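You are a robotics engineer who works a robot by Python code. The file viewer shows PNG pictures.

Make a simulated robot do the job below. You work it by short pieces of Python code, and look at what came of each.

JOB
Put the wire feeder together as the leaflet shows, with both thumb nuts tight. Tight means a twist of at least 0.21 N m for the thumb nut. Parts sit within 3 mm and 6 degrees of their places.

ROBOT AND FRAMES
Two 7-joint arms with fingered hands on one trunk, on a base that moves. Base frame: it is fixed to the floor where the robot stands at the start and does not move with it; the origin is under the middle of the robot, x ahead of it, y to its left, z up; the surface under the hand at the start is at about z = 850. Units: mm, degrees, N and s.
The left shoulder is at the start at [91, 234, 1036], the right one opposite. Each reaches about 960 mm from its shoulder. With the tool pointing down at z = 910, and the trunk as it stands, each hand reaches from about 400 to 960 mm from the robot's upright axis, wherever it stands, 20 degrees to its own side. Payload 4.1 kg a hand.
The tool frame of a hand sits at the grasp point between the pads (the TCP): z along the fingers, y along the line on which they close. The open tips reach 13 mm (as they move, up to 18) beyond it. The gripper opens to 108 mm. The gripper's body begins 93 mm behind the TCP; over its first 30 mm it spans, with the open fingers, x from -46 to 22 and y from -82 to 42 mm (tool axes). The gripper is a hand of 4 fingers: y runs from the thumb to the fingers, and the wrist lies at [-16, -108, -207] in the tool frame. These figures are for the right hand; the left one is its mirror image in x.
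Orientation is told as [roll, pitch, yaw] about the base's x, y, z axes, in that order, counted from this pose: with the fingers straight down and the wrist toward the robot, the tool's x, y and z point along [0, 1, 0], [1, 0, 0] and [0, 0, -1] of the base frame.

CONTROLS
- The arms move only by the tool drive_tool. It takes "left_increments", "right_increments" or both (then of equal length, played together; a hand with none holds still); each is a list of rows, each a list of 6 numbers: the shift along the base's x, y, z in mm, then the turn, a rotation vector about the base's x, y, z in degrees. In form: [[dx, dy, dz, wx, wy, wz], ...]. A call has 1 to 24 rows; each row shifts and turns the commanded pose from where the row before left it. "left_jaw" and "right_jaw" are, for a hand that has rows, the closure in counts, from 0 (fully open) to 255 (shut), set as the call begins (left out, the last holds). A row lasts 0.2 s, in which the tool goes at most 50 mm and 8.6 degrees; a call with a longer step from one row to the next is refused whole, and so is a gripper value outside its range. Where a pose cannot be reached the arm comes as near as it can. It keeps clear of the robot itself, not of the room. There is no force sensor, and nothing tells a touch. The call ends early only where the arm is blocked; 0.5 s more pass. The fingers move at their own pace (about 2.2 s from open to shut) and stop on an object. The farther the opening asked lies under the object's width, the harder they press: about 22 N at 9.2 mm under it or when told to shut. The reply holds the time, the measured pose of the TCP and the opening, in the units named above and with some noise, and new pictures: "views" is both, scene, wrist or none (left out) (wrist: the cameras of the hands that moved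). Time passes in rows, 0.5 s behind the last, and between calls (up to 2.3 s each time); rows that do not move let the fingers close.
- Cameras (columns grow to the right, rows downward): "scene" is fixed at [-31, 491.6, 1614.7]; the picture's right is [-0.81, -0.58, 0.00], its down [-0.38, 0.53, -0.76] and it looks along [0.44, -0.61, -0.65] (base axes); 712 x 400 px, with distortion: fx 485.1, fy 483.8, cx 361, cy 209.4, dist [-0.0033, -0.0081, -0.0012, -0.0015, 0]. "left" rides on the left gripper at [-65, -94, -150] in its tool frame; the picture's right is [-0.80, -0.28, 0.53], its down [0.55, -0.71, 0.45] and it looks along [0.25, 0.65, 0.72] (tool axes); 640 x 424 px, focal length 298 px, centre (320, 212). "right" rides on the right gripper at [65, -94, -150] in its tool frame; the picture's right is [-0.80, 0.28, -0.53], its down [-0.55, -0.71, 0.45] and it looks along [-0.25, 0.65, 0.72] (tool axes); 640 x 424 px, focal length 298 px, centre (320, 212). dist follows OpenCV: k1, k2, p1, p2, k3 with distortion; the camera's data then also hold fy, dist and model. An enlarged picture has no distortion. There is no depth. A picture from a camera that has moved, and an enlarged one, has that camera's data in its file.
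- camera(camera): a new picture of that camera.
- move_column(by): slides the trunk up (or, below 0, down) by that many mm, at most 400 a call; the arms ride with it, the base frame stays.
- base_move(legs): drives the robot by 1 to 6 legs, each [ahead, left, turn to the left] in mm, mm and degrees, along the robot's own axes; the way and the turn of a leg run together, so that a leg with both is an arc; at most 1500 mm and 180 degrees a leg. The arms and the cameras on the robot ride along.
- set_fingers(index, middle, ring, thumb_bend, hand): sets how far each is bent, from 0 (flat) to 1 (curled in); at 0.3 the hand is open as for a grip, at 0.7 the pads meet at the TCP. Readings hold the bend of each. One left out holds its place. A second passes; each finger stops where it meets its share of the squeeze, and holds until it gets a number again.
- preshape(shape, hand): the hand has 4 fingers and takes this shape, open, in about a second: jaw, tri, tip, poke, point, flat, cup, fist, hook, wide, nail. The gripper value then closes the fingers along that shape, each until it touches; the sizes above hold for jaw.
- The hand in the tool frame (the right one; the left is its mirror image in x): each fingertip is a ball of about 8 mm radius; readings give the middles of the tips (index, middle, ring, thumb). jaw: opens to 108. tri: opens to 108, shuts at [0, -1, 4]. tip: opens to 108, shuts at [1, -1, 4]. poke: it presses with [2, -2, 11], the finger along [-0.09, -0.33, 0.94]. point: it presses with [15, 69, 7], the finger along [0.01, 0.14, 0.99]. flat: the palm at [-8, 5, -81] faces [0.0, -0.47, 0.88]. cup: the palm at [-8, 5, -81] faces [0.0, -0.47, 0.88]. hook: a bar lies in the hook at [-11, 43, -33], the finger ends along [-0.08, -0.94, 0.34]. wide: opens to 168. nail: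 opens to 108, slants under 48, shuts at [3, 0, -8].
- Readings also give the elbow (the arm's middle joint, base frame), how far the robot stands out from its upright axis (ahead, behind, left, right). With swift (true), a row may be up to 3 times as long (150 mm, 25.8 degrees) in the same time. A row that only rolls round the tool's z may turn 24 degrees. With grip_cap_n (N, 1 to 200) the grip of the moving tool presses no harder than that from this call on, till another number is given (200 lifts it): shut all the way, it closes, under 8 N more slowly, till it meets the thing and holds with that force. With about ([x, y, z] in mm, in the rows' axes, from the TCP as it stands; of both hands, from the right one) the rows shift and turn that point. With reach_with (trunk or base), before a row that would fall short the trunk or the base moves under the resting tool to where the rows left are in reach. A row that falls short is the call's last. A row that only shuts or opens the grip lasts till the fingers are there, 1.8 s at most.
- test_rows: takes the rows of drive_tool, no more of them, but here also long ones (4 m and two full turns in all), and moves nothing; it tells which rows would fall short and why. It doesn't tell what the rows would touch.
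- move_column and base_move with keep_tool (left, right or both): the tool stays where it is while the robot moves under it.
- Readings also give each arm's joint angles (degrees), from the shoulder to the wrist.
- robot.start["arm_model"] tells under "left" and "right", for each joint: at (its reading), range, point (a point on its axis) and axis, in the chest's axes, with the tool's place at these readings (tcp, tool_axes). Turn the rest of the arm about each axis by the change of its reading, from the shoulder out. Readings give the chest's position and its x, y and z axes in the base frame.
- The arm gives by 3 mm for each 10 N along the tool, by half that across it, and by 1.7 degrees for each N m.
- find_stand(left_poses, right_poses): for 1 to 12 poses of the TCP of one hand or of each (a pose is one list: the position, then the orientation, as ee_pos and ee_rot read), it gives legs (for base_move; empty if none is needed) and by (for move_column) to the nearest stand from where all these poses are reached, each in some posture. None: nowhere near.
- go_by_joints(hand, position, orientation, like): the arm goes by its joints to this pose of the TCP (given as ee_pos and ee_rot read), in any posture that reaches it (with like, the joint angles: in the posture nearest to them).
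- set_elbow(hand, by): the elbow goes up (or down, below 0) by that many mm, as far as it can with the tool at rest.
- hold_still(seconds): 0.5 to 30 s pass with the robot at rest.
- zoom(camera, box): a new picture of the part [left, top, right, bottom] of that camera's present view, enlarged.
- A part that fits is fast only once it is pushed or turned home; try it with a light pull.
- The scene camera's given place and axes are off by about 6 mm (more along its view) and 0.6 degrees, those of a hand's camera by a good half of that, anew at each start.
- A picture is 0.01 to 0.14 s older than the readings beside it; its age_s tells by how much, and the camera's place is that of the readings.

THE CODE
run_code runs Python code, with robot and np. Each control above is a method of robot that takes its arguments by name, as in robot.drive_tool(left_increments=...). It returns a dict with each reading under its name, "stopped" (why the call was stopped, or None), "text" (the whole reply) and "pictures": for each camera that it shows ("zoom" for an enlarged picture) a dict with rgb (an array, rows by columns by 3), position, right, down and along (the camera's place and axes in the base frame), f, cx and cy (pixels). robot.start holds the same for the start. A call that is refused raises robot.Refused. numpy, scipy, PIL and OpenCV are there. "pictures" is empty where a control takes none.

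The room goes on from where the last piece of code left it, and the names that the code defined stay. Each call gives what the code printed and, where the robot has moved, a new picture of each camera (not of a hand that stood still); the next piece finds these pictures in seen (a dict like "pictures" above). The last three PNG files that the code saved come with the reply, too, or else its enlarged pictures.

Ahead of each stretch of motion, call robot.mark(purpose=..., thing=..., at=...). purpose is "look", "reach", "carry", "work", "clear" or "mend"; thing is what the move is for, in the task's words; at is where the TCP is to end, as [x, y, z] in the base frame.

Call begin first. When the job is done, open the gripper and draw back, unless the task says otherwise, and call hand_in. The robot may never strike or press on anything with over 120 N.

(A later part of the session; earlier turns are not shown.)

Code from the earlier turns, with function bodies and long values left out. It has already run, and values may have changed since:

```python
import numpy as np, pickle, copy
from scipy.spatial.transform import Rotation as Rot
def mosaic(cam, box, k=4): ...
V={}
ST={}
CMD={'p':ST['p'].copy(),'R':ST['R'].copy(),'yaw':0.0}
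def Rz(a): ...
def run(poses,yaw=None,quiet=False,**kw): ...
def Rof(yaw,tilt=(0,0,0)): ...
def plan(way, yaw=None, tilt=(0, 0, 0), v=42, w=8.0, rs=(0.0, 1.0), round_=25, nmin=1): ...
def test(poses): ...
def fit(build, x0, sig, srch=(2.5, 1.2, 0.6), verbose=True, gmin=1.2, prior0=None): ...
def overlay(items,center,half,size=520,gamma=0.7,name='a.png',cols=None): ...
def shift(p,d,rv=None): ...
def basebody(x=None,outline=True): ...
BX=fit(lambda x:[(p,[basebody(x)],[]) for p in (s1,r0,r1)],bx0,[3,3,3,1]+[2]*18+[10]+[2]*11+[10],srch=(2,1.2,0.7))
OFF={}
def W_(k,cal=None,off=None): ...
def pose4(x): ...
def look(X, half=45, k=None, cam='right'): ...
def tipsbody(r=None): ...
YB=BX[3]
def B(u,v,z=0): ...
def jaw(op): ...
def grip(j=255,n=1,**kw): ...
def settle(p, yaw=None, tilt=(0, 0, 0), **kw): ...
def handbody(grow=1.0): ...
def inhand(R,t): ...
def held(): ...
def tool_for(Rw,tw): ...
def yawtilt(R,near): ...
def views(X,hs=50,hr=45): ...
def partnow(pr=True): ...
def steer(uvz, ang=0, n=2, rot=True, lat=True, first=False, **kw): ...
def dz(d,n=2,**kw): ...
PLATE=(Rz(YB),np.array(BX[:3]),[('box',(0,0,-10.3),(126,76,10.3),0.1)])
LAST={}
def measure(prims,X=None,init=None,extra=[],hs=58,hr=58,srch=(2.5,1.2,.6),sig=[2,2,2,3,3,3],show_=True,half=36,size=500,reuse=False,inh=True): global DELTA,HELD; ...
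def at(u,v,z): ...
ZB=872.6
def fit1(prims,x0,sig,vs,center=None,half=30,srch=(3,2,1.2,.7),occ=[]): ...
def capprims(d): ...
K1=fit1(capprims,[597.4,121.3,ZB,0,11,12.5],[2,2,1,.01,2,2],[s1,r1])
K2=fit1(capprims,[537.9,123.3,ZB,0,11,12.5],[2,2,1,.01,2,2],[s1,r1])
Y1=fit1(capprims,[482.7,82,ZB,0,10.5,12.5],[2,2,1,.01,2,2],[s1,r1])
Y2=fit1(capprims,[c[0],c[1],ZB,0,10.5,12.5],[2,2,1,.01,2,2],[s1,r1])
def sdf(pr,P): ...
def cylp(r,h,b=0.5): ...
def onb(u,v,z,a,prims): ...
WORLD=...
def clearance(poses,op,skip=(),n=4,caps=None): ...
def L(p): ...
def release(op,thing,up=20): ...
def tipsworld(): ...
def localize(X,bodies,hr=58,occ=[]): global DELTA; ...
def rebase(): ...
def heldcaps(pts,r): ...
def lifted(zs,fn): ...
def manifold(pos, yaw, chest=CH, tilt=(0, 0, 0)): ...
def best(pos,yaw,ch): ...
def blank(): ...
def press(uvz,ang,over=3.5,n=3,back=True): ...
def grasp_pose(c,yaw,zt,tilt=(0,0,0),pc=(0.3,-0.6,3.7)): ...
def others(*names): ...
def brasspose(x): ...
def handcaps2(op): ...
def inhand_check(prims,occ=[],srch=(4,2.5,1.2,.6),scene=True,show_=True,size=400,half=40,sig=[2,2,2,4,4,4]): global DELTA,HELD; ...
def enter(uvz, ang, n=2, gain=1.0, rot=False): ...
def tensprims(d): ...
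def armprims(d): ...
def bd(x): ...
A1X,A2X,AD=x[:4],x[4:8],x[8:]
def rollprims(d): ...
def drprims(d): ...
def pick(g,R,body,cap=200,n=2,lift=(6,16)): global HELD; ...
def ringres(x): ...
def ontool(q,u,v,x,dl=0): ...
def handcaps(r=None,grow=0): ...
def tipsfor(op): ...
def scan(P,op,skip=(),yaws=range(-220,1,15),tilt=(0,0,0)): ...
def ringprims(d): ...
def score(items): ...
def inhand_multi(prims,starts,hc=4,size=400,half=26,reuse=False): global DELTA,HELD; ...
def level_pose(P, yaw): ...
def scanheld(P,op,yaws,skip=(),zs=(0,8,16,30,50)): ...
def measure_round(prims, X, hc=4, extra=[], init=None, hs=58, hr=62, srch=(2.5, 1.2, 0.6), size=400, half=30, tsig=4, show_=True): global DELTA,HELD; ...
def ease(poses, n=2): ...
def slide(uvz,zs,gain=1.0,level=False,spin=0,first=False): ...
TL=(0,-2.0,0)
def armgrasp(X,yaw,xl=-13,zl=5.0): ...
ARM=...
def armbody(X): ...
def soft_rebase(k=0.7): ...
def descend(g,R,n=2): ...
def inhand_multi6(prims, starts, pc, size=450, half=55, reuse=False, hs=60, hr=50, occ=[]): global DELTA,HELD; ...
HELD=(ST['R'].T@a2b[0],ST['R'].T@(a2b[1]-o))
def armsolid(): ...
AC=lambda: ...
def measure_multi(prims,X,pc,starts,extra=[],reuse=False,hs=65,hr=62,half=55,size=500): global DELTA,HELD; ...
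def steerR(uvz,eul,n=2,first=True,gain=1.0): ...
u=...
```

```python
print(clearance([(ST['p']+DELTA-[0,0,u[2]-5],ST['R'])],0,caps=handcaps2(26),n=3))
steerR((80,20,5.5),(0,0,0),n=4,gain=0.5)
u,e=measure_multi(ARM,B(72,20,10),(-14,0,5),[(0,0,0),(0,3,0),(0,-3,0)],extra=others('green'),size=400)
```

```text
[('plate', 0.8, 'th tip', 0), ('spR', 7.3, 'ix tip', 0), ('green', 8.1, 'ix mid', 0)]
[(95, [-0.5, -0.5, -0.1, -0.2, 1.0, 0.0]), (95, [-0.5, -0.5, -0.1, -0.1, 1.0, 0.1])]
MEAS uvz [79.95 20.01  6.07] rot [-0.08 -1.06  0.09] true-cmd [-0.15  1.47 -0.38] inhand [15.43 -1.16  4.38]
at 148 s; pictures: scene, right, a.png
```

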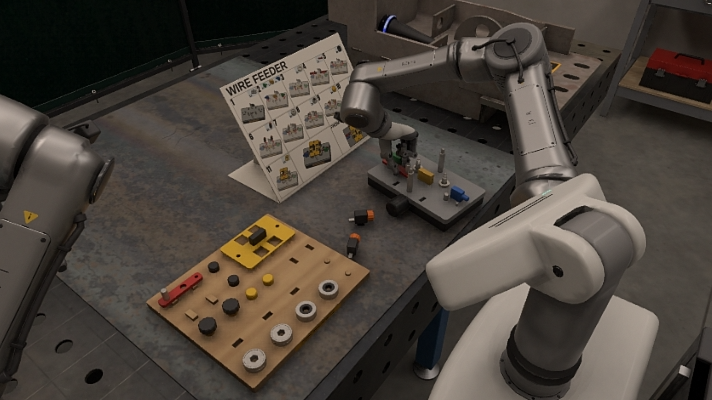

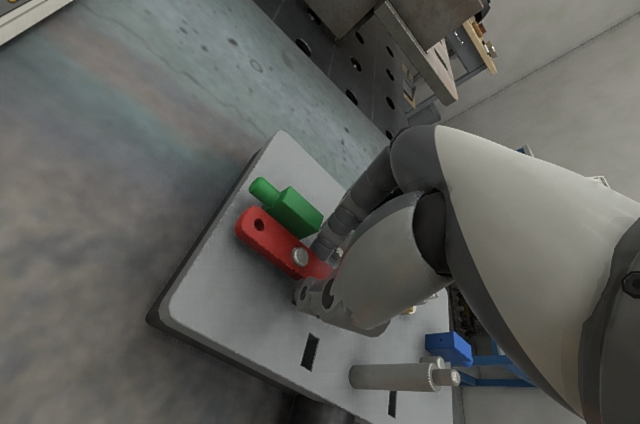

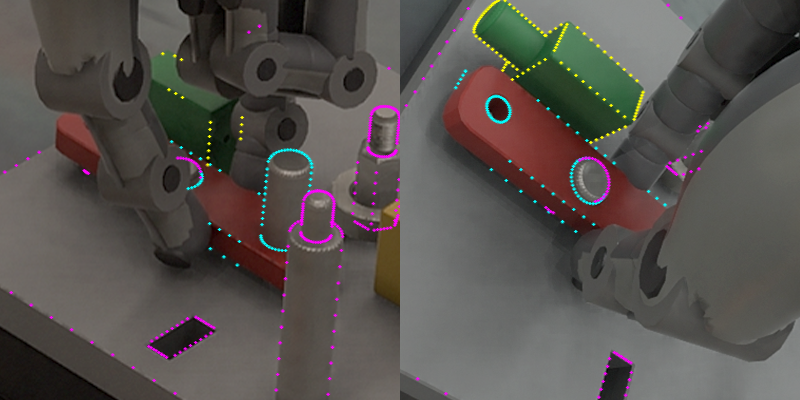

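```python
robot.mark(purpose='carry',thing='red arm',at=L(ST['p']-[0,0,1.3]))
r=run([(CMD['p']+[0,0,-1.3],CMD['R'])],quiet=True)
robot.mark(purpose='clear',thing='red arm',at=L(ST['p']+[0,0,10]))
r=run([(CMD['p'].copy(),CMD['R']),(CMD['p']+[0,0,4],CMD['R']),(CMD['p']+[0,0,12],CMD['R'])],right_jaw=jaw(25))
u,e=measure(ARM,B(72,20,8),init=(80,20,0,0),extra=others('green'),hs=65,hr=62,half=55,size=400)
```

```text
t 150.8 stop None | tcp [ 444.95 -357.9   925.69] rpy [ -11.68   -1.63 -102.35] | cmd-diff [-0.47  0.65  1.  ] [ 0.38 -0.03  0.31] | open 26.8 tips [0.4, 20.9, 5.4] [-0.7, -22.0, 2.9] q [ 108.   79. -124.   84.  -92.   96.  -65.]
MEAS uvz [79.44 19.59 -0.86] rot [-0.37  1.07  0.51] sd [0.1  0.14 0.13 0.47 0.18 0.18] | delta [ 0.11  0.97 -1.23] [-0.03  0.17 -0.02] true-cmd [-0.35  1.61 -0.23] inhand [18.76 -1.11 21.85] n [74, 88]
at 151 s; pictures: scene, right, a.png
```

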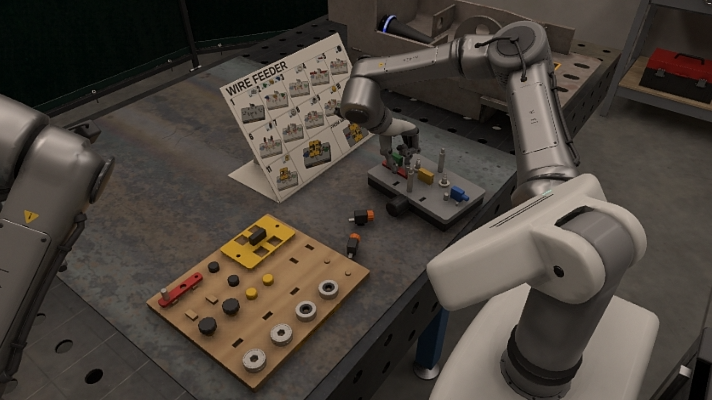

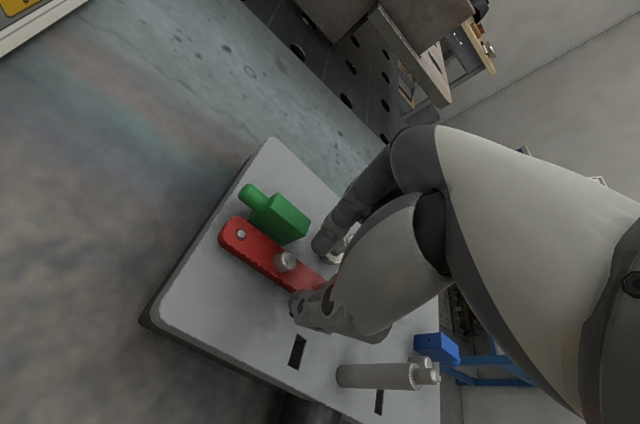

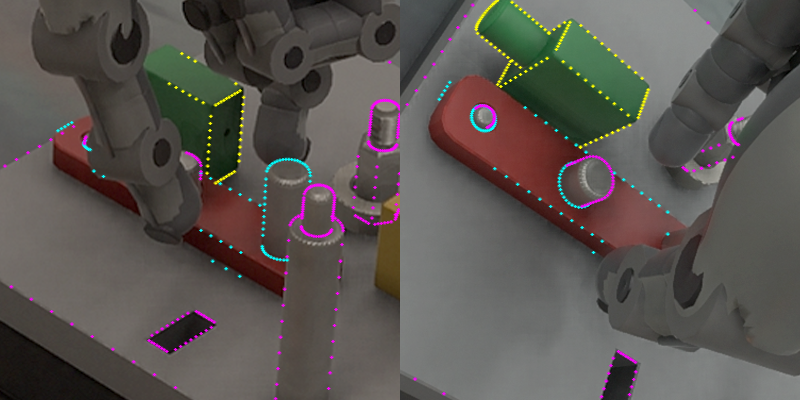

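```python
AD[3]=7; AD[7]=32.85; AD[0]=54; AD[1]=42; A1X[2]+=1; A2X[2]+=1
ARM=armprims(AD)+[('line',[(-47,10,0),(35,10,0)],12),('line',[(-47,-10,0),(35,-10,0)],12),('obox',(-6,0,3.5),(47,9.9,3.45),0.1)]
def armsolid(): return [('box',(-6,0,3.5),(48,10,3.5),0.5),('cyl',(-38,0,20),2,6,13,2)]
WORLD['armR']=onb(80,20,0,0,armsolid()); WORLD['arm1']=(*pose4(A1X),armsolid()); soft_rebase(0.6)
ps=look(A2X[:3],70,cam='scene'); Rb,tb=pose4(A2X)
overlay([(ps,[(Rb,tb,[('line',[(x,-14,0),(x,14,0)],6) for x in (-40,-30,-20,0,20,30)]),armbody(A1X)],[])],(A2X[:3]+A1X[:3])/2,65,size=600)
```

```text
at 151 s; pictures: a.png
```

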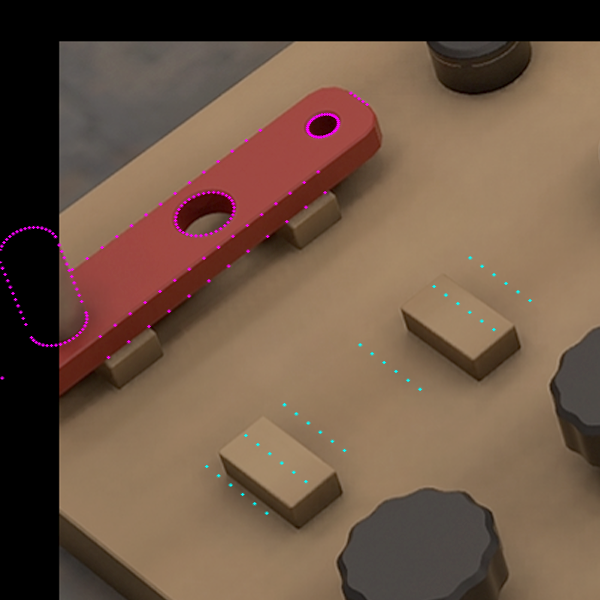

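```python
yaw=A1X[3]+90; g,R=armgrasp(A1X,yaw,xl=-16.5,zl=4.3)
poses,_=plan([CMD['p']+[0,0,50],[520,-150,985],g+[0,0,70],g+[0,0,16]],yaw,TL,rs=(0.1,0.85),round_=30,v=48); poses=ease(poses)
print(test(poses+[(g,R)]),clearance(poses+[(g,R)],0,caps=handcaps2(31)))
robot.mark(purpose='reach',thing='red arm',at=L(g))
r=run(poses,yaw,right_jaw=jaw(29))
a1b=armbody(A1X)
d=localize(A1X[:3]+[0,0,8],[a1b,WORLD['k1'],WORLD['k2']],hr=90); soft_rebase(0.6)
descend(g,R)
d=localize(A1X[:3]+[0,0,8],[a1b,WORLD['k1'],WORLD['k2']],hr=80); print(ST['p']+DELTA-g)
overlay(LAST['loc'],A1X[:3],65,size=400)
```

```text
every row is in reach
right fingertips at the last pose, as now bent (base frame): [[623.0, 212.0, 884.0], [596.0, 204.0, 939.0], [592.0, 186.0, 948.0], [580.0, 212.0, 885.0]] [('board', 4.3, 'th tip', 20), ('arm1', 4.3, 'th tip', 20), ('green', 13.1, 'ix tip', 0), ('base6', 16.6, 'ix tip', 0)]
t 155.9 stop None | tcp [602.06 214.92 904.86] rpy [-0.09 -2.05 -1.25] | cmd-diff [ 0.85  2.88 -0.33] [-0.09 -0.05  0.44] | open 29.8 tips [-0.1, 23.3, 4.7] [-1.0, -23.6, 2.8] q [ 108.   32. -102.   83. -106.   58.  -97.]
delta [-0.14 -0.63 -0.05 -0.04  0.02 -0.04] true-cmd [ 0.71  2.25 -0.39] n 126 tips [[625.36 213.67 900.94]
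 [578.41 213.8  901.16]]
delta [-0.47 -0.63  0.66 -0.06  0.01 -0.04] true-cmd [-1.94 -0.17 -0.23] n 99 tips [[622.7  211.3  885.08]
 [575.76 211.34 885.34]]
[-1.94 -0.17 -0.23]
at 157 s; pictures: scene, right, a.png
```

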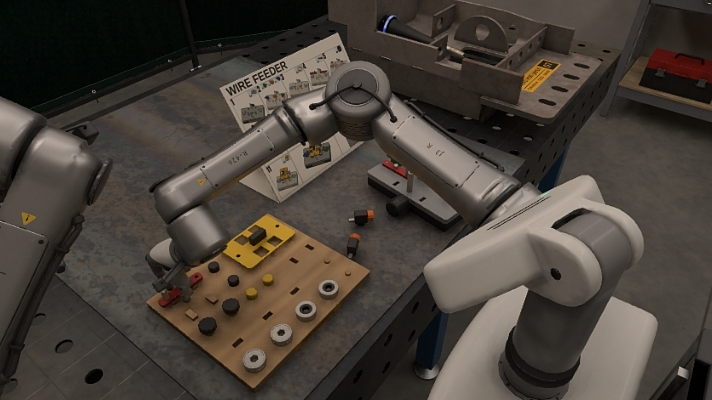

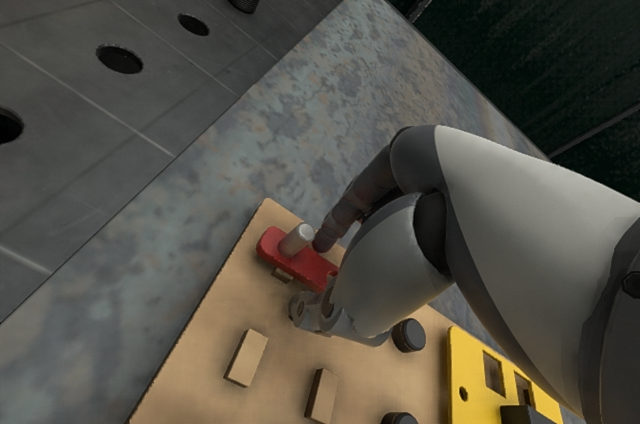

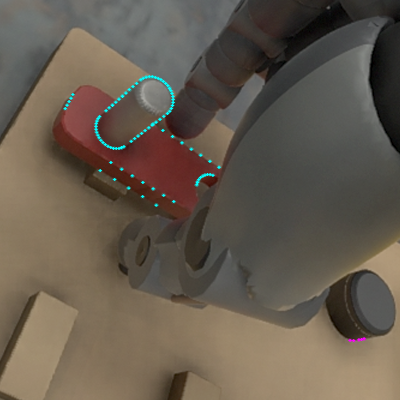

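```python
o=ST['p']+DELTA; HELD=(ST['R'].T@a1b[0],ST['R'].T@(a1b[1]-o)); HELD[1][1]=-1.2
r=grip(grip_cap_n=200)
robot.mark(purpose='carry',thing='red arm',at=L(B(-63.5,20,13)))
r=run([(CMD['p']+[0,0,z],CMD['R']) for z in (5,12)])
inhand_multi6(ARM,[(0,b,c) for b in (-2,2) for c in (-4,0,4)],(-16.5,0,4.5),size=400)
```

```text
t 158.3 stop None | tcp [600.06 212.61 888.2 ] rpy [-0.15 -1.98 -1.16] | cmd-diff [-1.14  0.57 -0.99] [-0.15  0.03  0.53] | open 13.6 tips [3.3, 13.0, 3.7] [-0.3, -17.4, 2.8] q [ 107.   32. -103.   83. -108.   58.  -95.]
t 159.2 stop None | tcp [602.31 211.82 902.09] rpy [-0.14 -2.04 -1.17] | cmd-diff [ 1.1  -0.23  0.9 ] [-0.14 -0.03  0.52] | open 13.5 tips [3.3, 13.0, 3.7] [0.3, -16.0, 2.7] q [ 108.   33. -102.   83. -106.   58.  -96.]
134.3 [ 0.32  1.06 -0.38 -1.71  1.48 -5.71 -0.58 -1.07 -0.19]
131.2 [ 0.42  1.   -0.55 -1.67  1.45 -5.7  -0.56 -1.07 -0.17]
inhand [-14.72   0.86   8.66] world euler [  1.78   1.19 -85.94] [602.59 195.98 893.32]
at 159 s; pictures: scene, right, a.png
```

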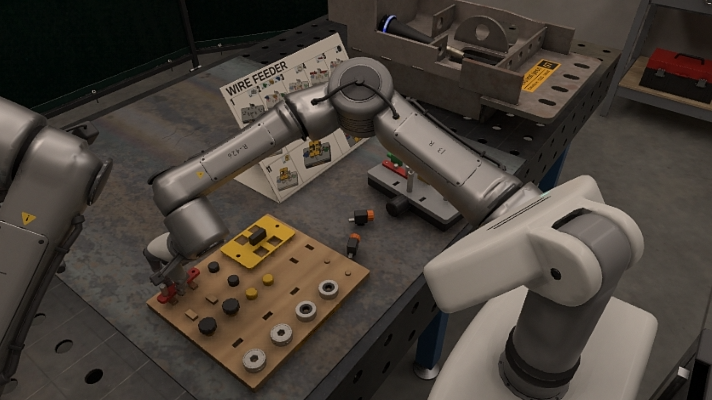

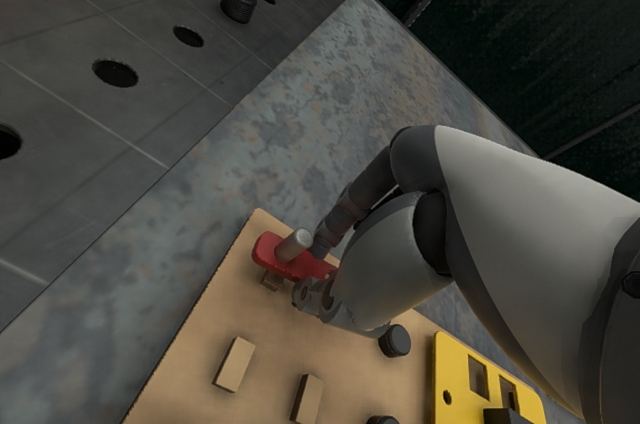

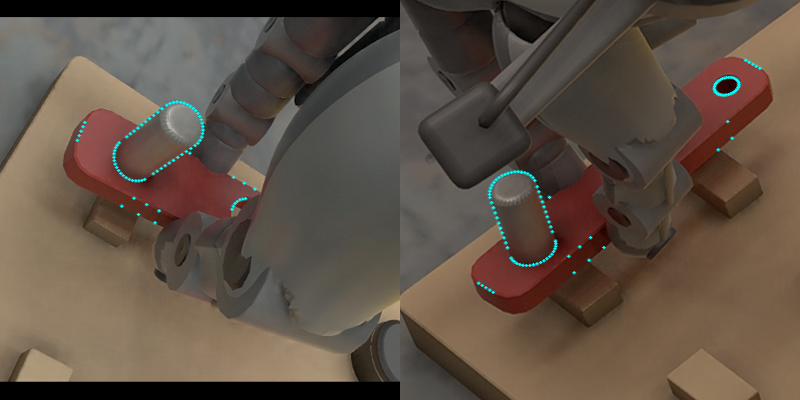

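```python
def smooth(poses,k=1):
    # binomial smoothing in time: softer start, corners and stop
    P=[(CMD['p'],CMD['R'])]+list(poses)
    for _ in range(k):
        Q=[P[0]]+P+[P[-1]]; P=[]
        for (p0,R0_),(p1,R1) in zip(Q[:-1],Q[1:]): P.append(((p0+p1)/2,Rot.from_rotvec(Rot.from_matrix(R1@R0_.T).as_rotvec()/2).as_matrix()@R0_))
    return P[1:]
del WORLD['arm1']
p,R=tool_for(Rz(YB+180),B(-80,20,21)); yaw,tl=yawtilt(R,-100); print(yaw,tl)
poses,_=plan([CMD['p']+[-5,-5,55],[320,-190,978],p+[0,0,46],p],yaw,tl,rs=(0.08,0.75),round_=30,v=42); poses=smooth(poses,2)
AC=lambda:heldcaps([((-50,-6,4),(36,-6,4)),((-50,6,4),(36,6,4)),((-38,0,10),(-38,0,28))],4.5)
c1,c2=clearance(poses+[(p-[0,0,16],R)],0,caps=handcaps2(18)),clearance(poses,0,caps=AC()); print(len(poses),test(poses),c1,c2)
if c2[0][1]>1.5:
    robot.mark(purpose='carry',thing='red arm',at=L(p))
    r=run(poses,yaw)
    u,e=measure_multi(ARM,B(-72,20,22),(-16.5,0,4.5),[(0,b,c) for b in (-8,-4,0,4) for c in (0,)],extra=others('blue'),size=450)
```

```text
-105.95232177342375 [-1.49 -0.37  0.  ]
22 every row is in reach
right fingertips at the last pose, as now bent (base frame): [[317.0, -346.0, 925.0], [311.0, -328.0, 992.0], [294.0, -321.0, 1000.0], [322.0, -317.0, 926.0]] [('plate', 1.7, 'ix tip', 22), ('blue', 5.7, 'ix mid', 22), ('base15', 8.3, 'ix tip', 22), ('spL', 9.2, 'ix mid', 22)] [('blue', 2.6, 'ix mid', 21), ('base15', 5.0, 'ix tip', 21), ('brass', 8.3, 'ix mid', 21), ('base16', 12.6, 'ix tip', 21)]
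t 164.9 stop None | tcp [ 316.79 -333.31  928.71] rpy [  -1.53   -0.26 -105.61] | cmd-diff [-0.06 -0.72 -0.66] [0.12 0.01 0.34] | open 13.6 tips [1.4, 13.5, 4.7] [0.3, -16.0, 2.7] q [ 117.  100. -125.  116. -101.  100.  -45.]
[(139, [0.4, 0.2, 0.9, 1.5, -0.1, 1.4]), (138, [0.4, 0.2, 0.8, 1.5, -0.2, 1.4])]
MEAS uvz [-78.8   20.62  21.74] rot [ -1.6   -0.04 178.92] true-cmd [ 0.84 -0.21 -0.13] inhand [-14.47   0.1    7.79]
at 165 s; pictures: scene, right, a.png
```

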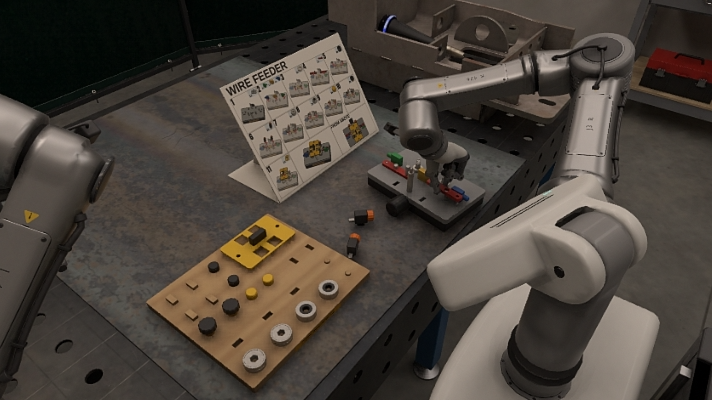

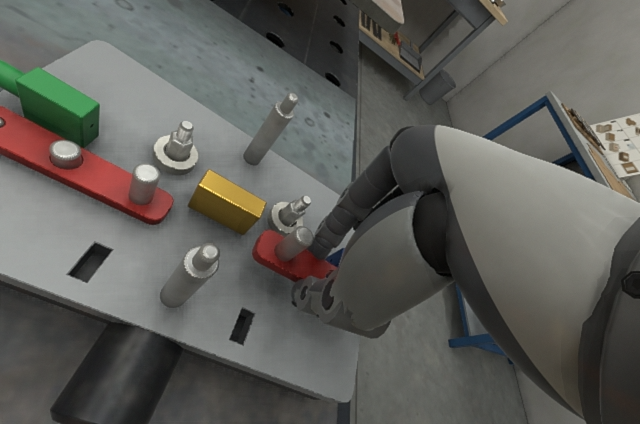

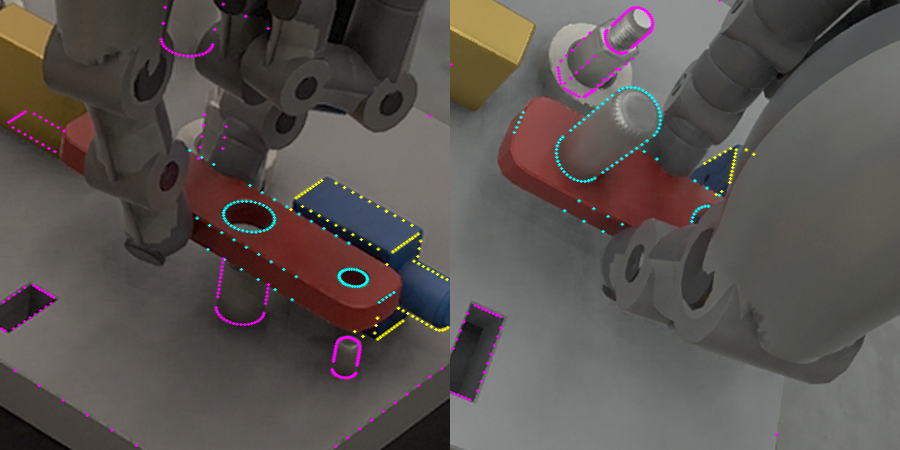

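```python
EX=others('blue','brass')
robot.mark(purpose='carry',thing='red arm',at=L(ST['p']-[0,0,17]))
steerR((-80,20,17.8),(0,0,180),n=2,gain=0.8)
u,e=measure_multi(ARM,B(-72,20,20),(-16.5,0,4.5),[(0,0,0)],extra=EX,size=300)
if np.hypot(u[0]+80,u[1]-20)<1.3:
    steerR((-80,20,12.5),(0,0,180),n=3,gain=0.6)
    u,e=measure_multi(ARM,B(-72,20,16),(-16.5,0,4.5),[(0,0,0),(0,3,0),(0,-3,0)],extra=EX,size=300)
    if u[2]<14.2 and abs(e[1])<3:
        steerR((-80,20,5.0),(0,0,180),n=4,gain=0.5)
        u,e=measure_multi(ARM,B(-72,20,10),(-16.5,0,4.5),[(0,0,0),(0,3,0),(0,-3,0)],extra=EX,size=400)
```

```text
[(136, [-0.9, -0.8, -0.3, 2.5, -0.8, 3.9])]
MEAS uvz [-80.17  19.28  17.79] rot [ -2.54  -0.75 176.06] true-cmd [ 0.91 -1.49 -0.08] inhand [-15.19  -0.26   7.88]
[(123, [-0.3, -0.8, 0.6, 0.4, -0.6, 0.3]), (123, [-0.3, -0.8, 0.6, 0.4, -0.6, 0.3])]
MEAS uvz [-80.44  19.97  11.21] rot [ -0.26  -0.11 179.67] true-cmd [ 0.83 -0.44 -2.01] inhand [-15.35   0.54   7.18]
[(118, [0.1, 0.3, 0.1, -0.3, 0.1, -0.2]), (118, [0.1, 0.3, 0.1, -0.4, 0.1, -0.2])]
MEAS uvz [-79.83  20.04   6.62] rot [  0.1   -0.05 179.83] true-cmd [ 1.13 -0.83 -0.48] inhand [-15.3    0.3    7.12]
at 168 s; pictures: scene, right, a.png
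```

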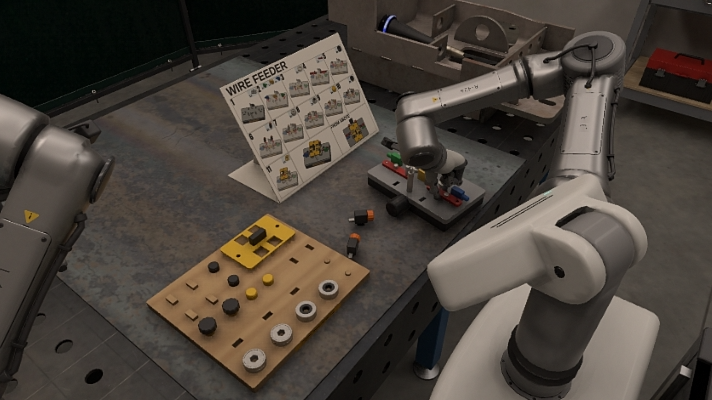

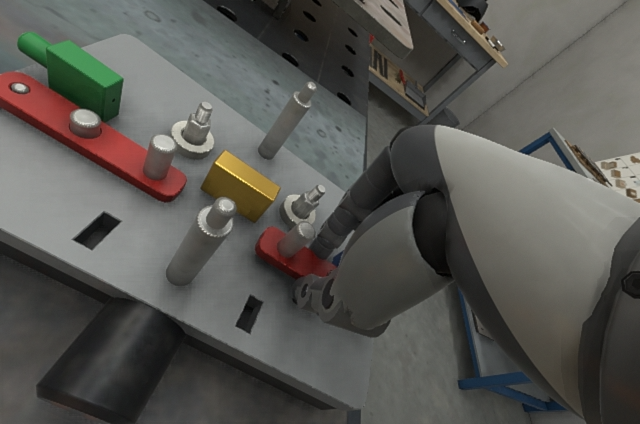

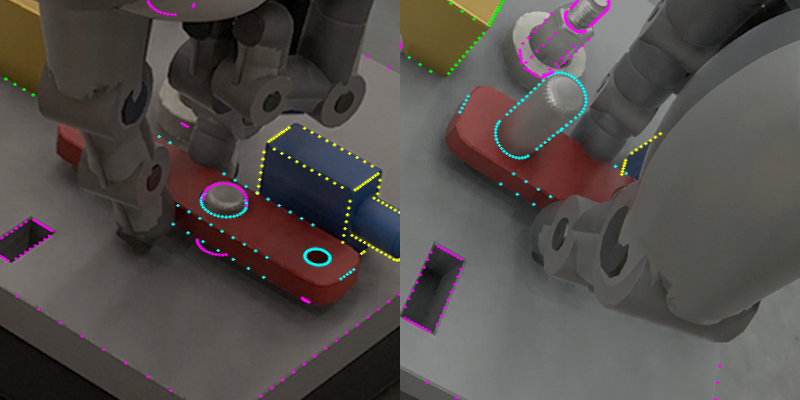

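```python
robot.mark(purpose='clear',thing='red arm',at=L(ST['p']+[0,0,14]))
r=run([(CMD['p'].copy(),CMD['R']),(CMD['p']+[0,0,5],CMD['R']),(CMD['p']+[0,0,14],CMD['R'])],right_jaw=jaw(25))
u,e=measure(ARM,B(-72,20,8),init=(-80,20,0,180),extra=EX,hs=65,hr=62,half=55,size=400); soft_rebase(0.6)
WORLD['armL']=onb(-80,20,0,180,armsolid())
scan(B(80,20,19),29,yaws=range(-210,1,15)); scan(B(-80,20,19),29,yaws=range(-210,1,15))
```

```text
t 170.0 stop None | tcp [ 315.36 -331.76  928.1 ] rpy [  -0.44   -4.37 -100.53] | cmd-diff [-1.15 -1.22 -0.07] [ 0.37 -0.09  0.11] | open 28.4 tips [0.1, 22.4, 4.4] [-0.9, -22.2, 2.7] q [ 117.   99. -124.  120. -105.  101.  -44.]
MEAS uvz [-79.83  19.79   0.8 ] rot [   0.07    0.15 -179.91] sd [0.1  0.15 0.14 0.39 0.22 0.25] | delta [ 1.58 -0.31  0.08] [ 0.   -0.03 -0.09] true-cmd [ 0.43 -1.54  0.01] inhand [-14.58  -1.85  27.33] n [95, 91]
-210 ('green', -6.1, 'th tip'); -195 ('armR', -5.6, 'ix mid'); -180 ('armR', -12.6, 'ix mid'); -165 ('armR', -4.6, 'ix mid'); -150 ('armR', 4.2, 'ix tip'); -135 ('base6', 1.2, 'ix mid'); -120 ('green', 4.4, 'ix tip'); -105 ('green', -1.0, 'ix tip'); -90 ('green', -6.8, 'ix tip'); -75 ('green', -12.6, 'ix tip'); -60 ('green', -13.5, 'ix tip'); -45 ('green', -13.0, 'ix tip'); -30 ('green', -9.6, 'ix tip'); -15 ('armR', -2.6, 'th tip'); 0 ('armR', -3.6, 'th tip'); 
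-210 ('armL', 3.0, 'th tip'); -195 ('armL', -2.6, 'th tip'); -180 ('armL', -3.6, 'th tip'); -165 ('blue', -3.4, 'ix mid'); -150 ('blue', -9.7, 'ix tip'); -135 ('blue', -13.3, 'ix tip'); -120 ('blue', -14.0, 'ix tip'); -105 ('blue', -11.6, 'ix tip'); -90 ('blue', -5.8, 'ix tip'); -75 ('blue', -0.0, 'ix tip'); -60 ('base14', 4.9, 'ix mid'); -45 ('base14', 1.3, 'ix mid'); -30 ('armL', 3.7, 'ix mid'); -15 ('armL', -5.6, 'ix mid'); 0 ('armL', -12.6, 'ix mid');
at 170 s; pictures: scene, right, a.png
```

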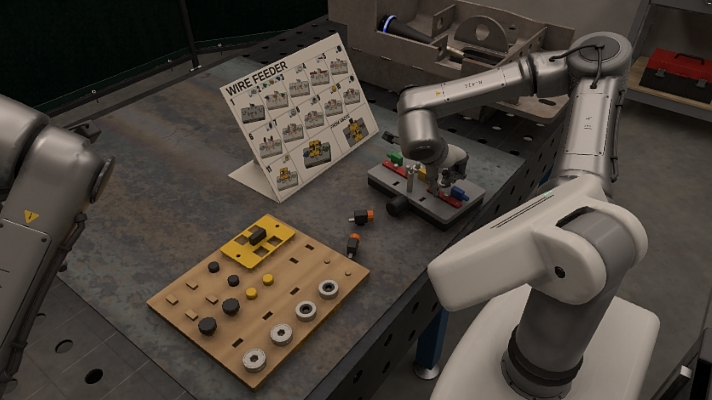

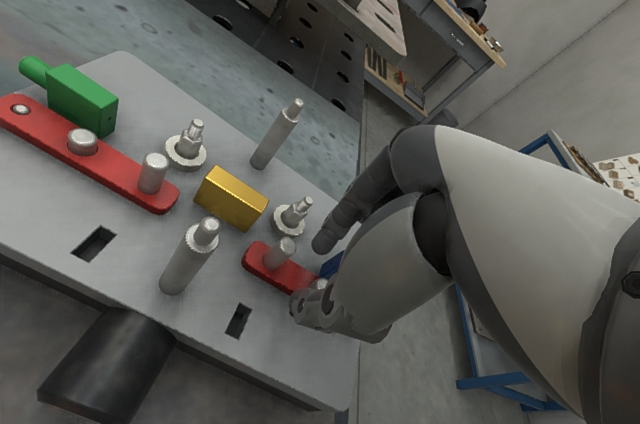

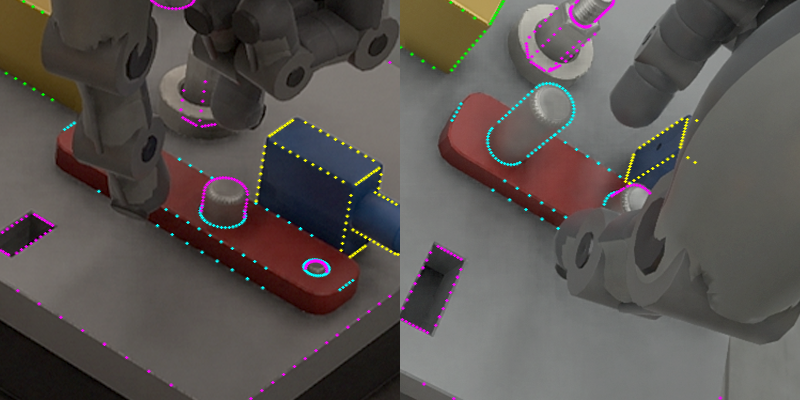

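```python
CAP=capprims([10.88,13.35])
def capbody(X): return (*pose4(X),CAP)
def approach(g,R,yaw,tl,op,thing,via,hover=14,skip=(),v=48,up=50,rs=(0.1,0.85),**kw):
    poses,_=plan([CMD['p']+[0,0,up]]+via+[g+[0,0,hover+50],g+[0,0,hover]],yaw,tl,rs=rs,round_=30,v=v); poses=ease(poses)
    t=test(poses+[(g,R)]); c=clearance(poses+[(g,R)],0,caps=handcaps2(op+2),skip=list(skip)+['board']); print(t.split('\n')[0],c)
    assert t.startswith('every') and c[0][1]>1
    robot.mark(purpose='reach',thing=thing,at=L(g)); return run(poses,yaw,right_jaw=jaw(op),**kw)
def roundgrasp(X,yaw,zc,tl=(0,-1.5,0),pc=(0.6,-0.8,3.6)):
    R=Rof(yaw,tl); return np.array([X[0],X[1],zc])-R@np.array(pc),R
yaw=-128; g,R=roundgrasp(K2,yaw,ZB+11.0)
r=approach(g,R,yaw,(0,-1.5,0),31,'black cap',[[380,-150,985]])
d=localize(K2[:3]+[0,0,8],[capbody(K) for K in (K2,K1,Y1,Y2)],hr=90); soft_rebase(0.6)
descend(g,R)
d=localize(K2[:3]+[0,0,8],[capbody(K) for K in (K2,K1,Y1,Y2)],hr=85); print(R.T@(ST['p']+DELTA-g))
overlay(LAST['loc'],K2[:3],65,size=400)
```

```text
every row is in reach [('k2', 4.4, 'th tip', 16), ('guard', 10.3, 'ix tip', 16), ('y1', 15.8, 'ix mid', 16), ('blue', 16.0, 'ix tip', 0)]
t 174.3 stop None | tcp [537.77 122.27 899.62] rpy [   0.19   -1.39 -127.68] | cmd-diff [ 0.51 -1.12 -1.6 ] [-0.03 -0.21  0.32] | open 31.5 tips [0.0, 23.2, 3.5] [-2.3, -25.3, 3.3] q [ 108.   20. -119.   53.  -54.  106.  -13.]
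delta [ 0.36 -0.56  1.04 -0.03 -0.   -0.06] true-cmd [ 0.86 -1.68 -0.56] n 116 tips [[523.9  103.29 897.73]
 [551.72 143.07 896.74]]
delta [-0.37  0.35 -0.24  0.02 -0.01 -0.  ] true-cmd [ 0.45 -0.51  0.14] n 117 tips [[523.47 104.46 884.42]
 [551.32 144.22 883.44]]
[ 0.67  0.13 -0.13]
at 175 s; pictures: scene, right, a.png
```

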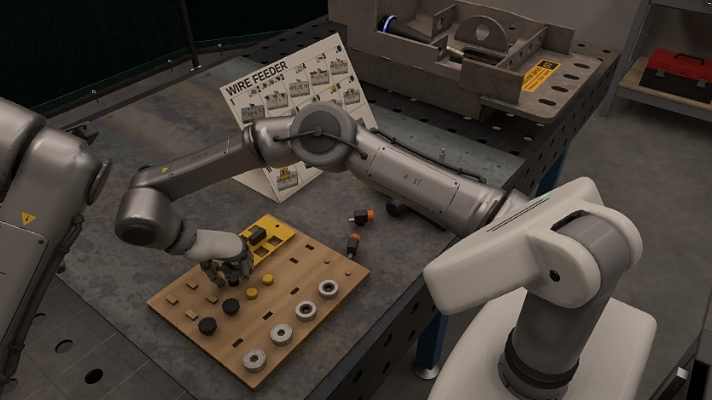

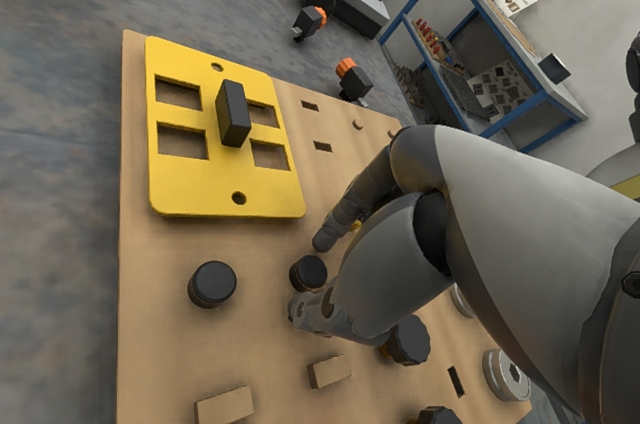

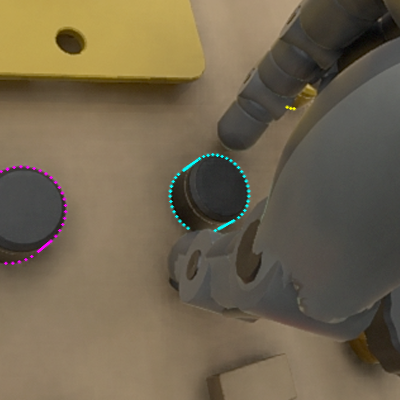

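```python
V['r6']=mosaic('right',[130,20,330,230],4); V['r6']['_']={}; OFF['r6']=d.copy()
def take(body,cap,lift=(6,14)):
    global HELD
    o=ST['p']+DELTA; HELD=(ST['R'].T@body[0],ST['R'].T@(body[1]-o)); grip(grip_cap_n=cap)
    return run([(CMD['p']+[0,0,z],CMD['R']) for z in lift])
take(capbody(K2),10)
inhand_multi(CAP,[(a,b) for a in (-12,0,12) for b in (-8,8)],hc=8,size=400)
```

```text
t 176.8 stop None | tcp [537.95 124.26 886.63] rpy [   0.08   -1.39 -127.68] | cmd-diff [ 0.69  0.87 -0.59] [ 0.04 -0.13  0.32] | open 19.0 tips [-0.5, 17.1, 4.2] [0.4, -16.5, 2.7] q [ 107.   20. -119.   53.  -55.  105.  -12.]
t 177.8 stop None | tcp [537.77 123.15 900.97] rpy [   0.06   -1.51 -127.74] | cmd-diff [ 0.52 -0.24 -0.25] [-0.05 -0.04  0.26] | open 18.8 tips [-0.5, 17.1, 4.2] [0.4, -16.5, 2.7] q [ 108.   20. -118.   53.  -55.  106.  -13.]
43.5 [-0.82 -1.6   1.15 -0.24 -0.43  0.2   0.02  0.12]
42.5 [-0.79 -1.6   1.11 -1.44 -1.13  0.23  0.05  0.13]
42.5 [-0.83 -1.6   1.2   0.34  0.21  0.18  0.03  0.1 ]
inhand [ 0.18  0.62 13.54] axis in tool [ 0.01  0.02 -1.  ]
at 178 s; pictures: scene, right, a.png
```

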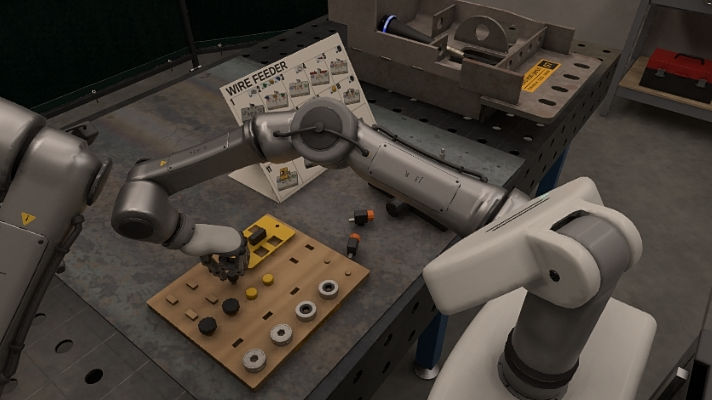

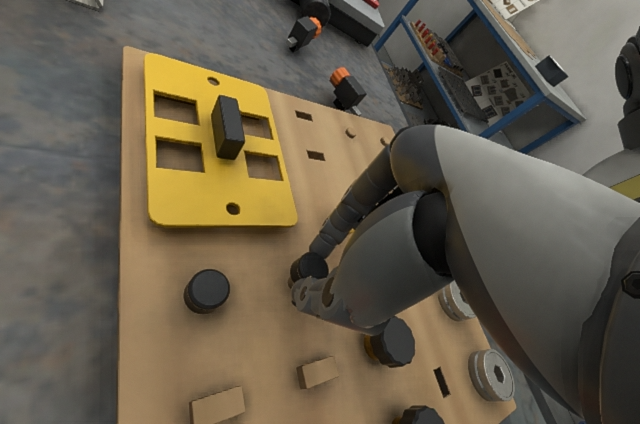

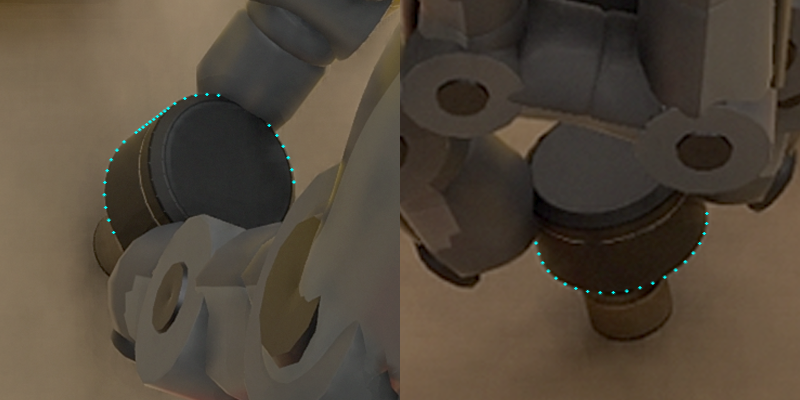

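```python
x=fit(lambda x:[(p_,[(*pose4(K),[('circ',(0,0,x[1]),x[0])]) for K in (K1,Y1,Y2)],[]) for p_ in (W_('s1'),W_('r4'))],[9.4,13.35],[1,.3],srch=(1,.6)); CAP=capprims([10.88,13.35])+[('circ',(0,0,x[1]),x[0])]
def carry_round(P,yawrel,thing,via,op,up=50,v=42,over=42,rs=(0.08,0.78),final=None,k=2):
    p,R=level_pose(P,YB+yawrel); yaw,tl=yawtilt(R,YB+yawrel)
    poses,_=plan([CMD['p']+[0,0,up]]+via+[p+[0,0,over],p],yaw,tl,rs=rs,round_=30,v=v); poses=smooth(poses,k)
    ext=[(p-[0,0,final],R)] if final else []
    t=test(poses+ext); c=clearance(poses[3:]+ext,0,caps=handcaps2(op),skip=['board','plate']); print(len(poses),t.split('\n')[0],c,'tilt',tl)
    assert t.startswith('every') and c[0][1]>1
    robot.mark(purpose='carry',thing=thing,at=L(p)); return run(poses,yaw)
del WORLD['k2']
r=carry_round(B(80,20,20),-122,'black cap',[[490,-200,975]],22,final=12)
ARMR=onb(80,20,0.4,0,ARM); ARML=onb(-80,20,0.6,180,ARM)
u,e,sp=measure_round(CAP,B(80,20,22),hc=8,extra=[WORLD['green'],ARMR],size=450)
```

```text
x [ 9.54 13.92] 
 sd [0.04 0.06] 
 res [(108, 0.09), (108, 0.14)]
17 every row is in reach [('green', 2.7, 'ix tip', 14), ('base7', 4.3, 'ix tip', 14), ('armR', 4.4, 'ix tip', 14), ('base6', 6.6, 'ix mid', 14)] tilt [ 0.49 -1.28  0.  ]
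t 182.5 stop None | tcp [ 459.85 -355.09  933.75] rpy [   0.61   -1.22 -132.41] | cmd-diff [0.02 3.28 0.12] [-0.03 -0.13  0.36] | open 20.1 tips [-0.5, 17.1, 4.2] [0.4, -16.5, 2.7] q [ 110.   75. -129.   77.  -81.   98.  -38.]
MEAS uvz [79.94 22.27 20.58] lean u,v [ 0.35 -0.61] spin 6.1 sd [0.09 0.1  0.1  0.59 0.57 0.01] | true-cmd [0.25 2.6  0.15] inhand [ 0.47  0.83 13.11] n [69, 59]
at 182 s; pictures: scene, right, a.png
```

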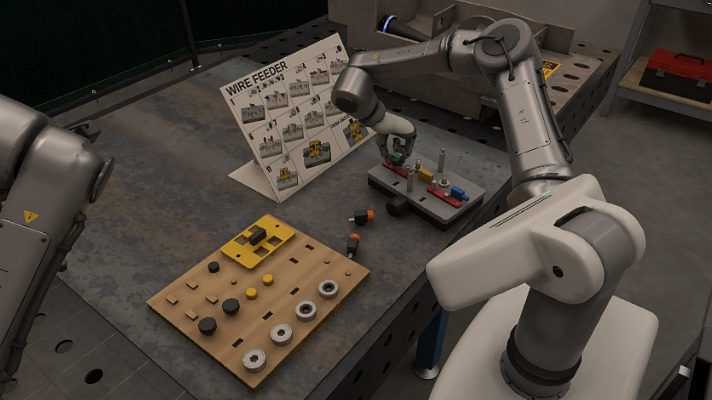

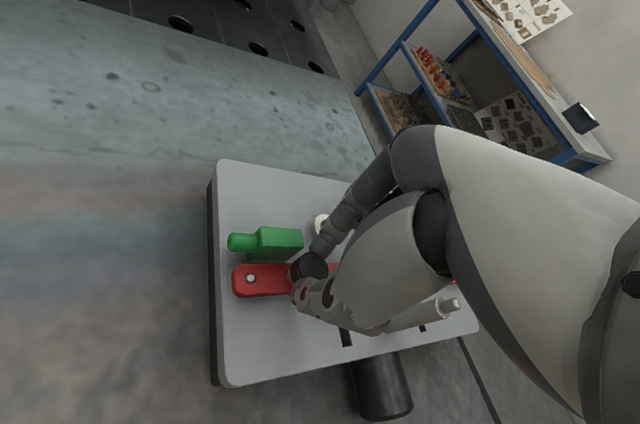

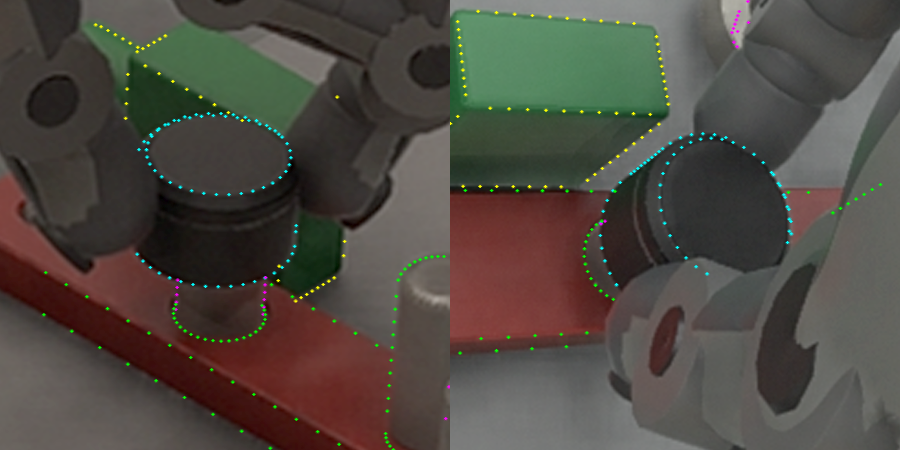

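```python
EX=[WORLD['green'],ARMR]
robot.mark(purpose='carry',thing='black cap',at=L(ST['p']-[0,0,12]))
slide((80,20,0),[19,17.8],gain=0.65)
u,e,sp=measure_round(CAP,B(80,20,22),hc=8,extra=EX,size=300)
if np.hypot(u[0]-80,u[1]-20)<1.5:
    slide((80,20,0),[15.5,13.5],gain=0.7,first=True)
    u,e,sp=measure_round(CAP,B(80,20,20),hc=8,extra=EX,size=400)
```

```text
MEAS uvz [79.58 20.55 17.79] lean u,v [ 0.62 -0.51] spin 6.1 sd [0.09 0.09 0.1  0.62 0.59 0.01] | true-cmd [-0.07  2.43  0.08] inhand [ 0.4   0.94 13.05] n [67, 60]
MEAS uvz [79.96 20.08 13.99] lean u,v [ 3.41 -2.52] spin 6.3 sd [0.09 0.1  0.1  0.62 0.7  0.01] | true-cmd [0.18 1.14 0.39] inhand [-0.54  0.15 12.86] n [68, 52]
at 184 s; pictures: scene, right, a.png
```

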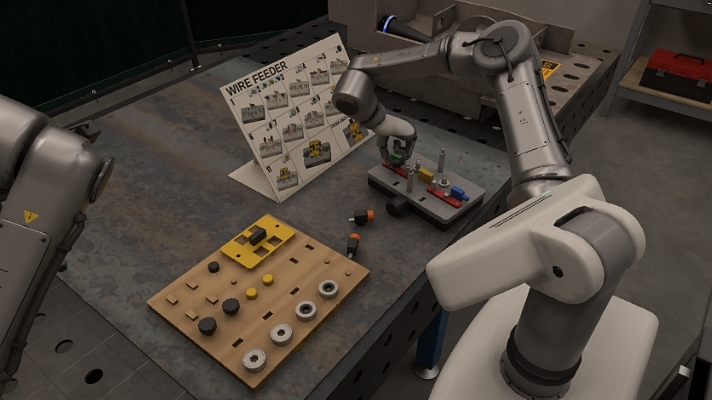

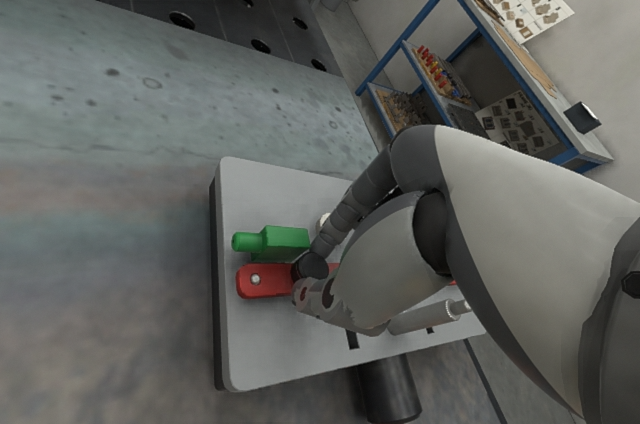

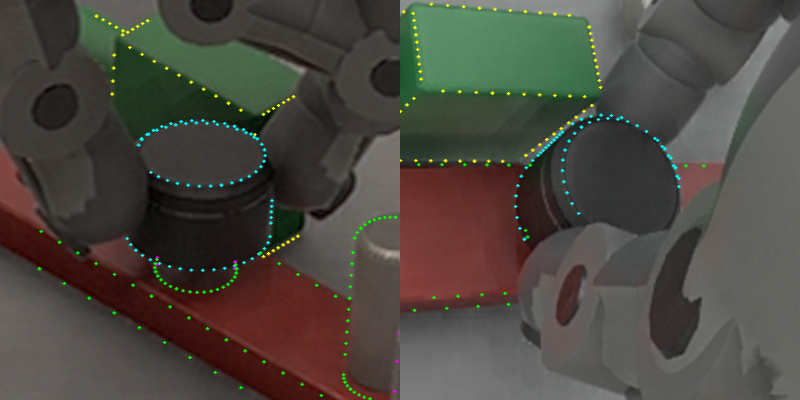

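```python
def center_top(u,e,h=10): return np.array([u[0]+h*np.tan(np.radians(e[0])),u[1]+h*np.tan(np.radians(e[1]))])
def push(T,u,e,zs,h=10,gain=0.8,**kw):
    # keep the pinch point over the axis T while going down to these heights of the part
    d=Rz(YB)@np.r_[(np.array(T)-center_top(u,e,h))*gain,0]; c=CMD['p']
    return run([(c+d+[0,0,z-u[2]],CMD['R']) for z in zs],quiet=True,**kw)
robot.mark(purpose='work',thing='black cap',at=L(ST['p']-[0,0,6]))
push((80,20),u,e,[12.5,10,7.5])
u,e,sp=measure_round(CAP,B(80,20,16),hc=8,extra=EX,size=400)
```

```text
MEAS uvz [80.02 20.3   9.96] lean u,v [ 0.18 -0.99] spin 6.2 sd [0.09 0.1  0.1  0.64 0.61 0.01] | true-cmd [-0.69  1.5   1.9 ] inhand [ 0.79 -0.33 11.92] n [71, 59]
at 186 s; pictures: scene, right, a.png
```

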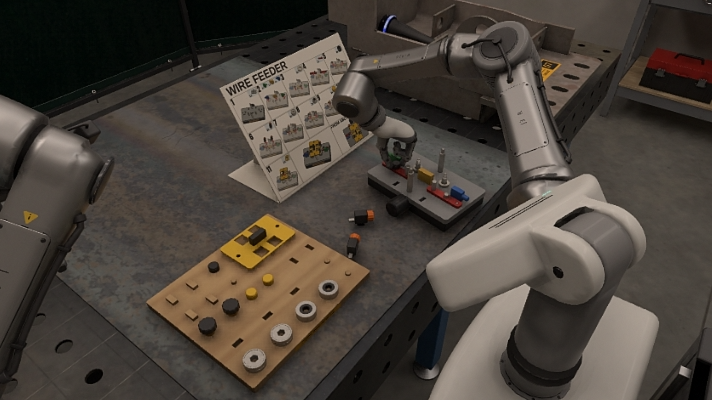

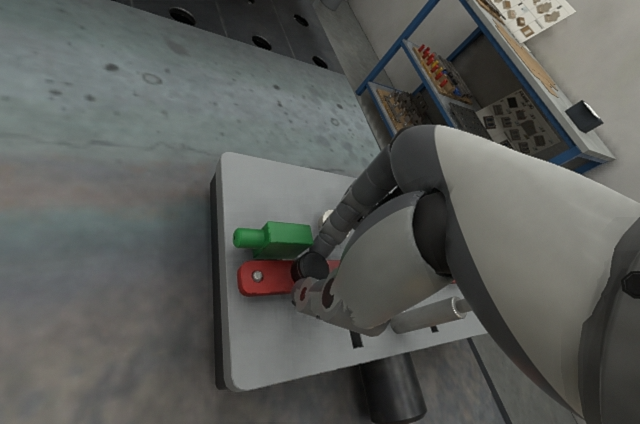

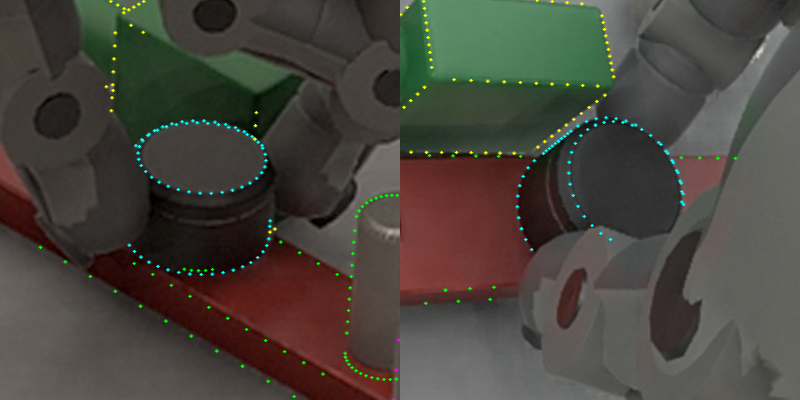

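```python
c=CMD['p'].copy(); r=run([(c,CMD['R']),(c-[0,0,2.5],CMD['R']),(c-[0,0,5],CMD['R'])],right_jaw=255,grip_cap_n=200)
u,e,sp=measure_round(CAP,B(80,20,16),hc=8,init=(80,20,9),extra=EX,size=400)
```

```text
t 186.7 stop None | tcp [ 459.08 -356.98  920.84] rpy [   0.71   -1.1  -132.34] | cmd-diff [-0.34  2.9   5.76] [-0.01 -0.28  0.44] | open 18.5 tips [-1.0, 15.4, 4.4] [-0.8, -14.4, 2.3] q [ 108.   75. -128.   77.  -82.   97.  -38.]
MEAS uvz [80.12 20.49  9.03] lean u,v [-0.01 -0.76] spin -0.0 sd [0.09 0.09 0.1  0.65 0.61 0.01] | true-cmd [0.41 2.19 4.96] inhand [ 0.44  0.74 10.91] n [60, 62]
at 187 s; pictures: scene, a.png
```

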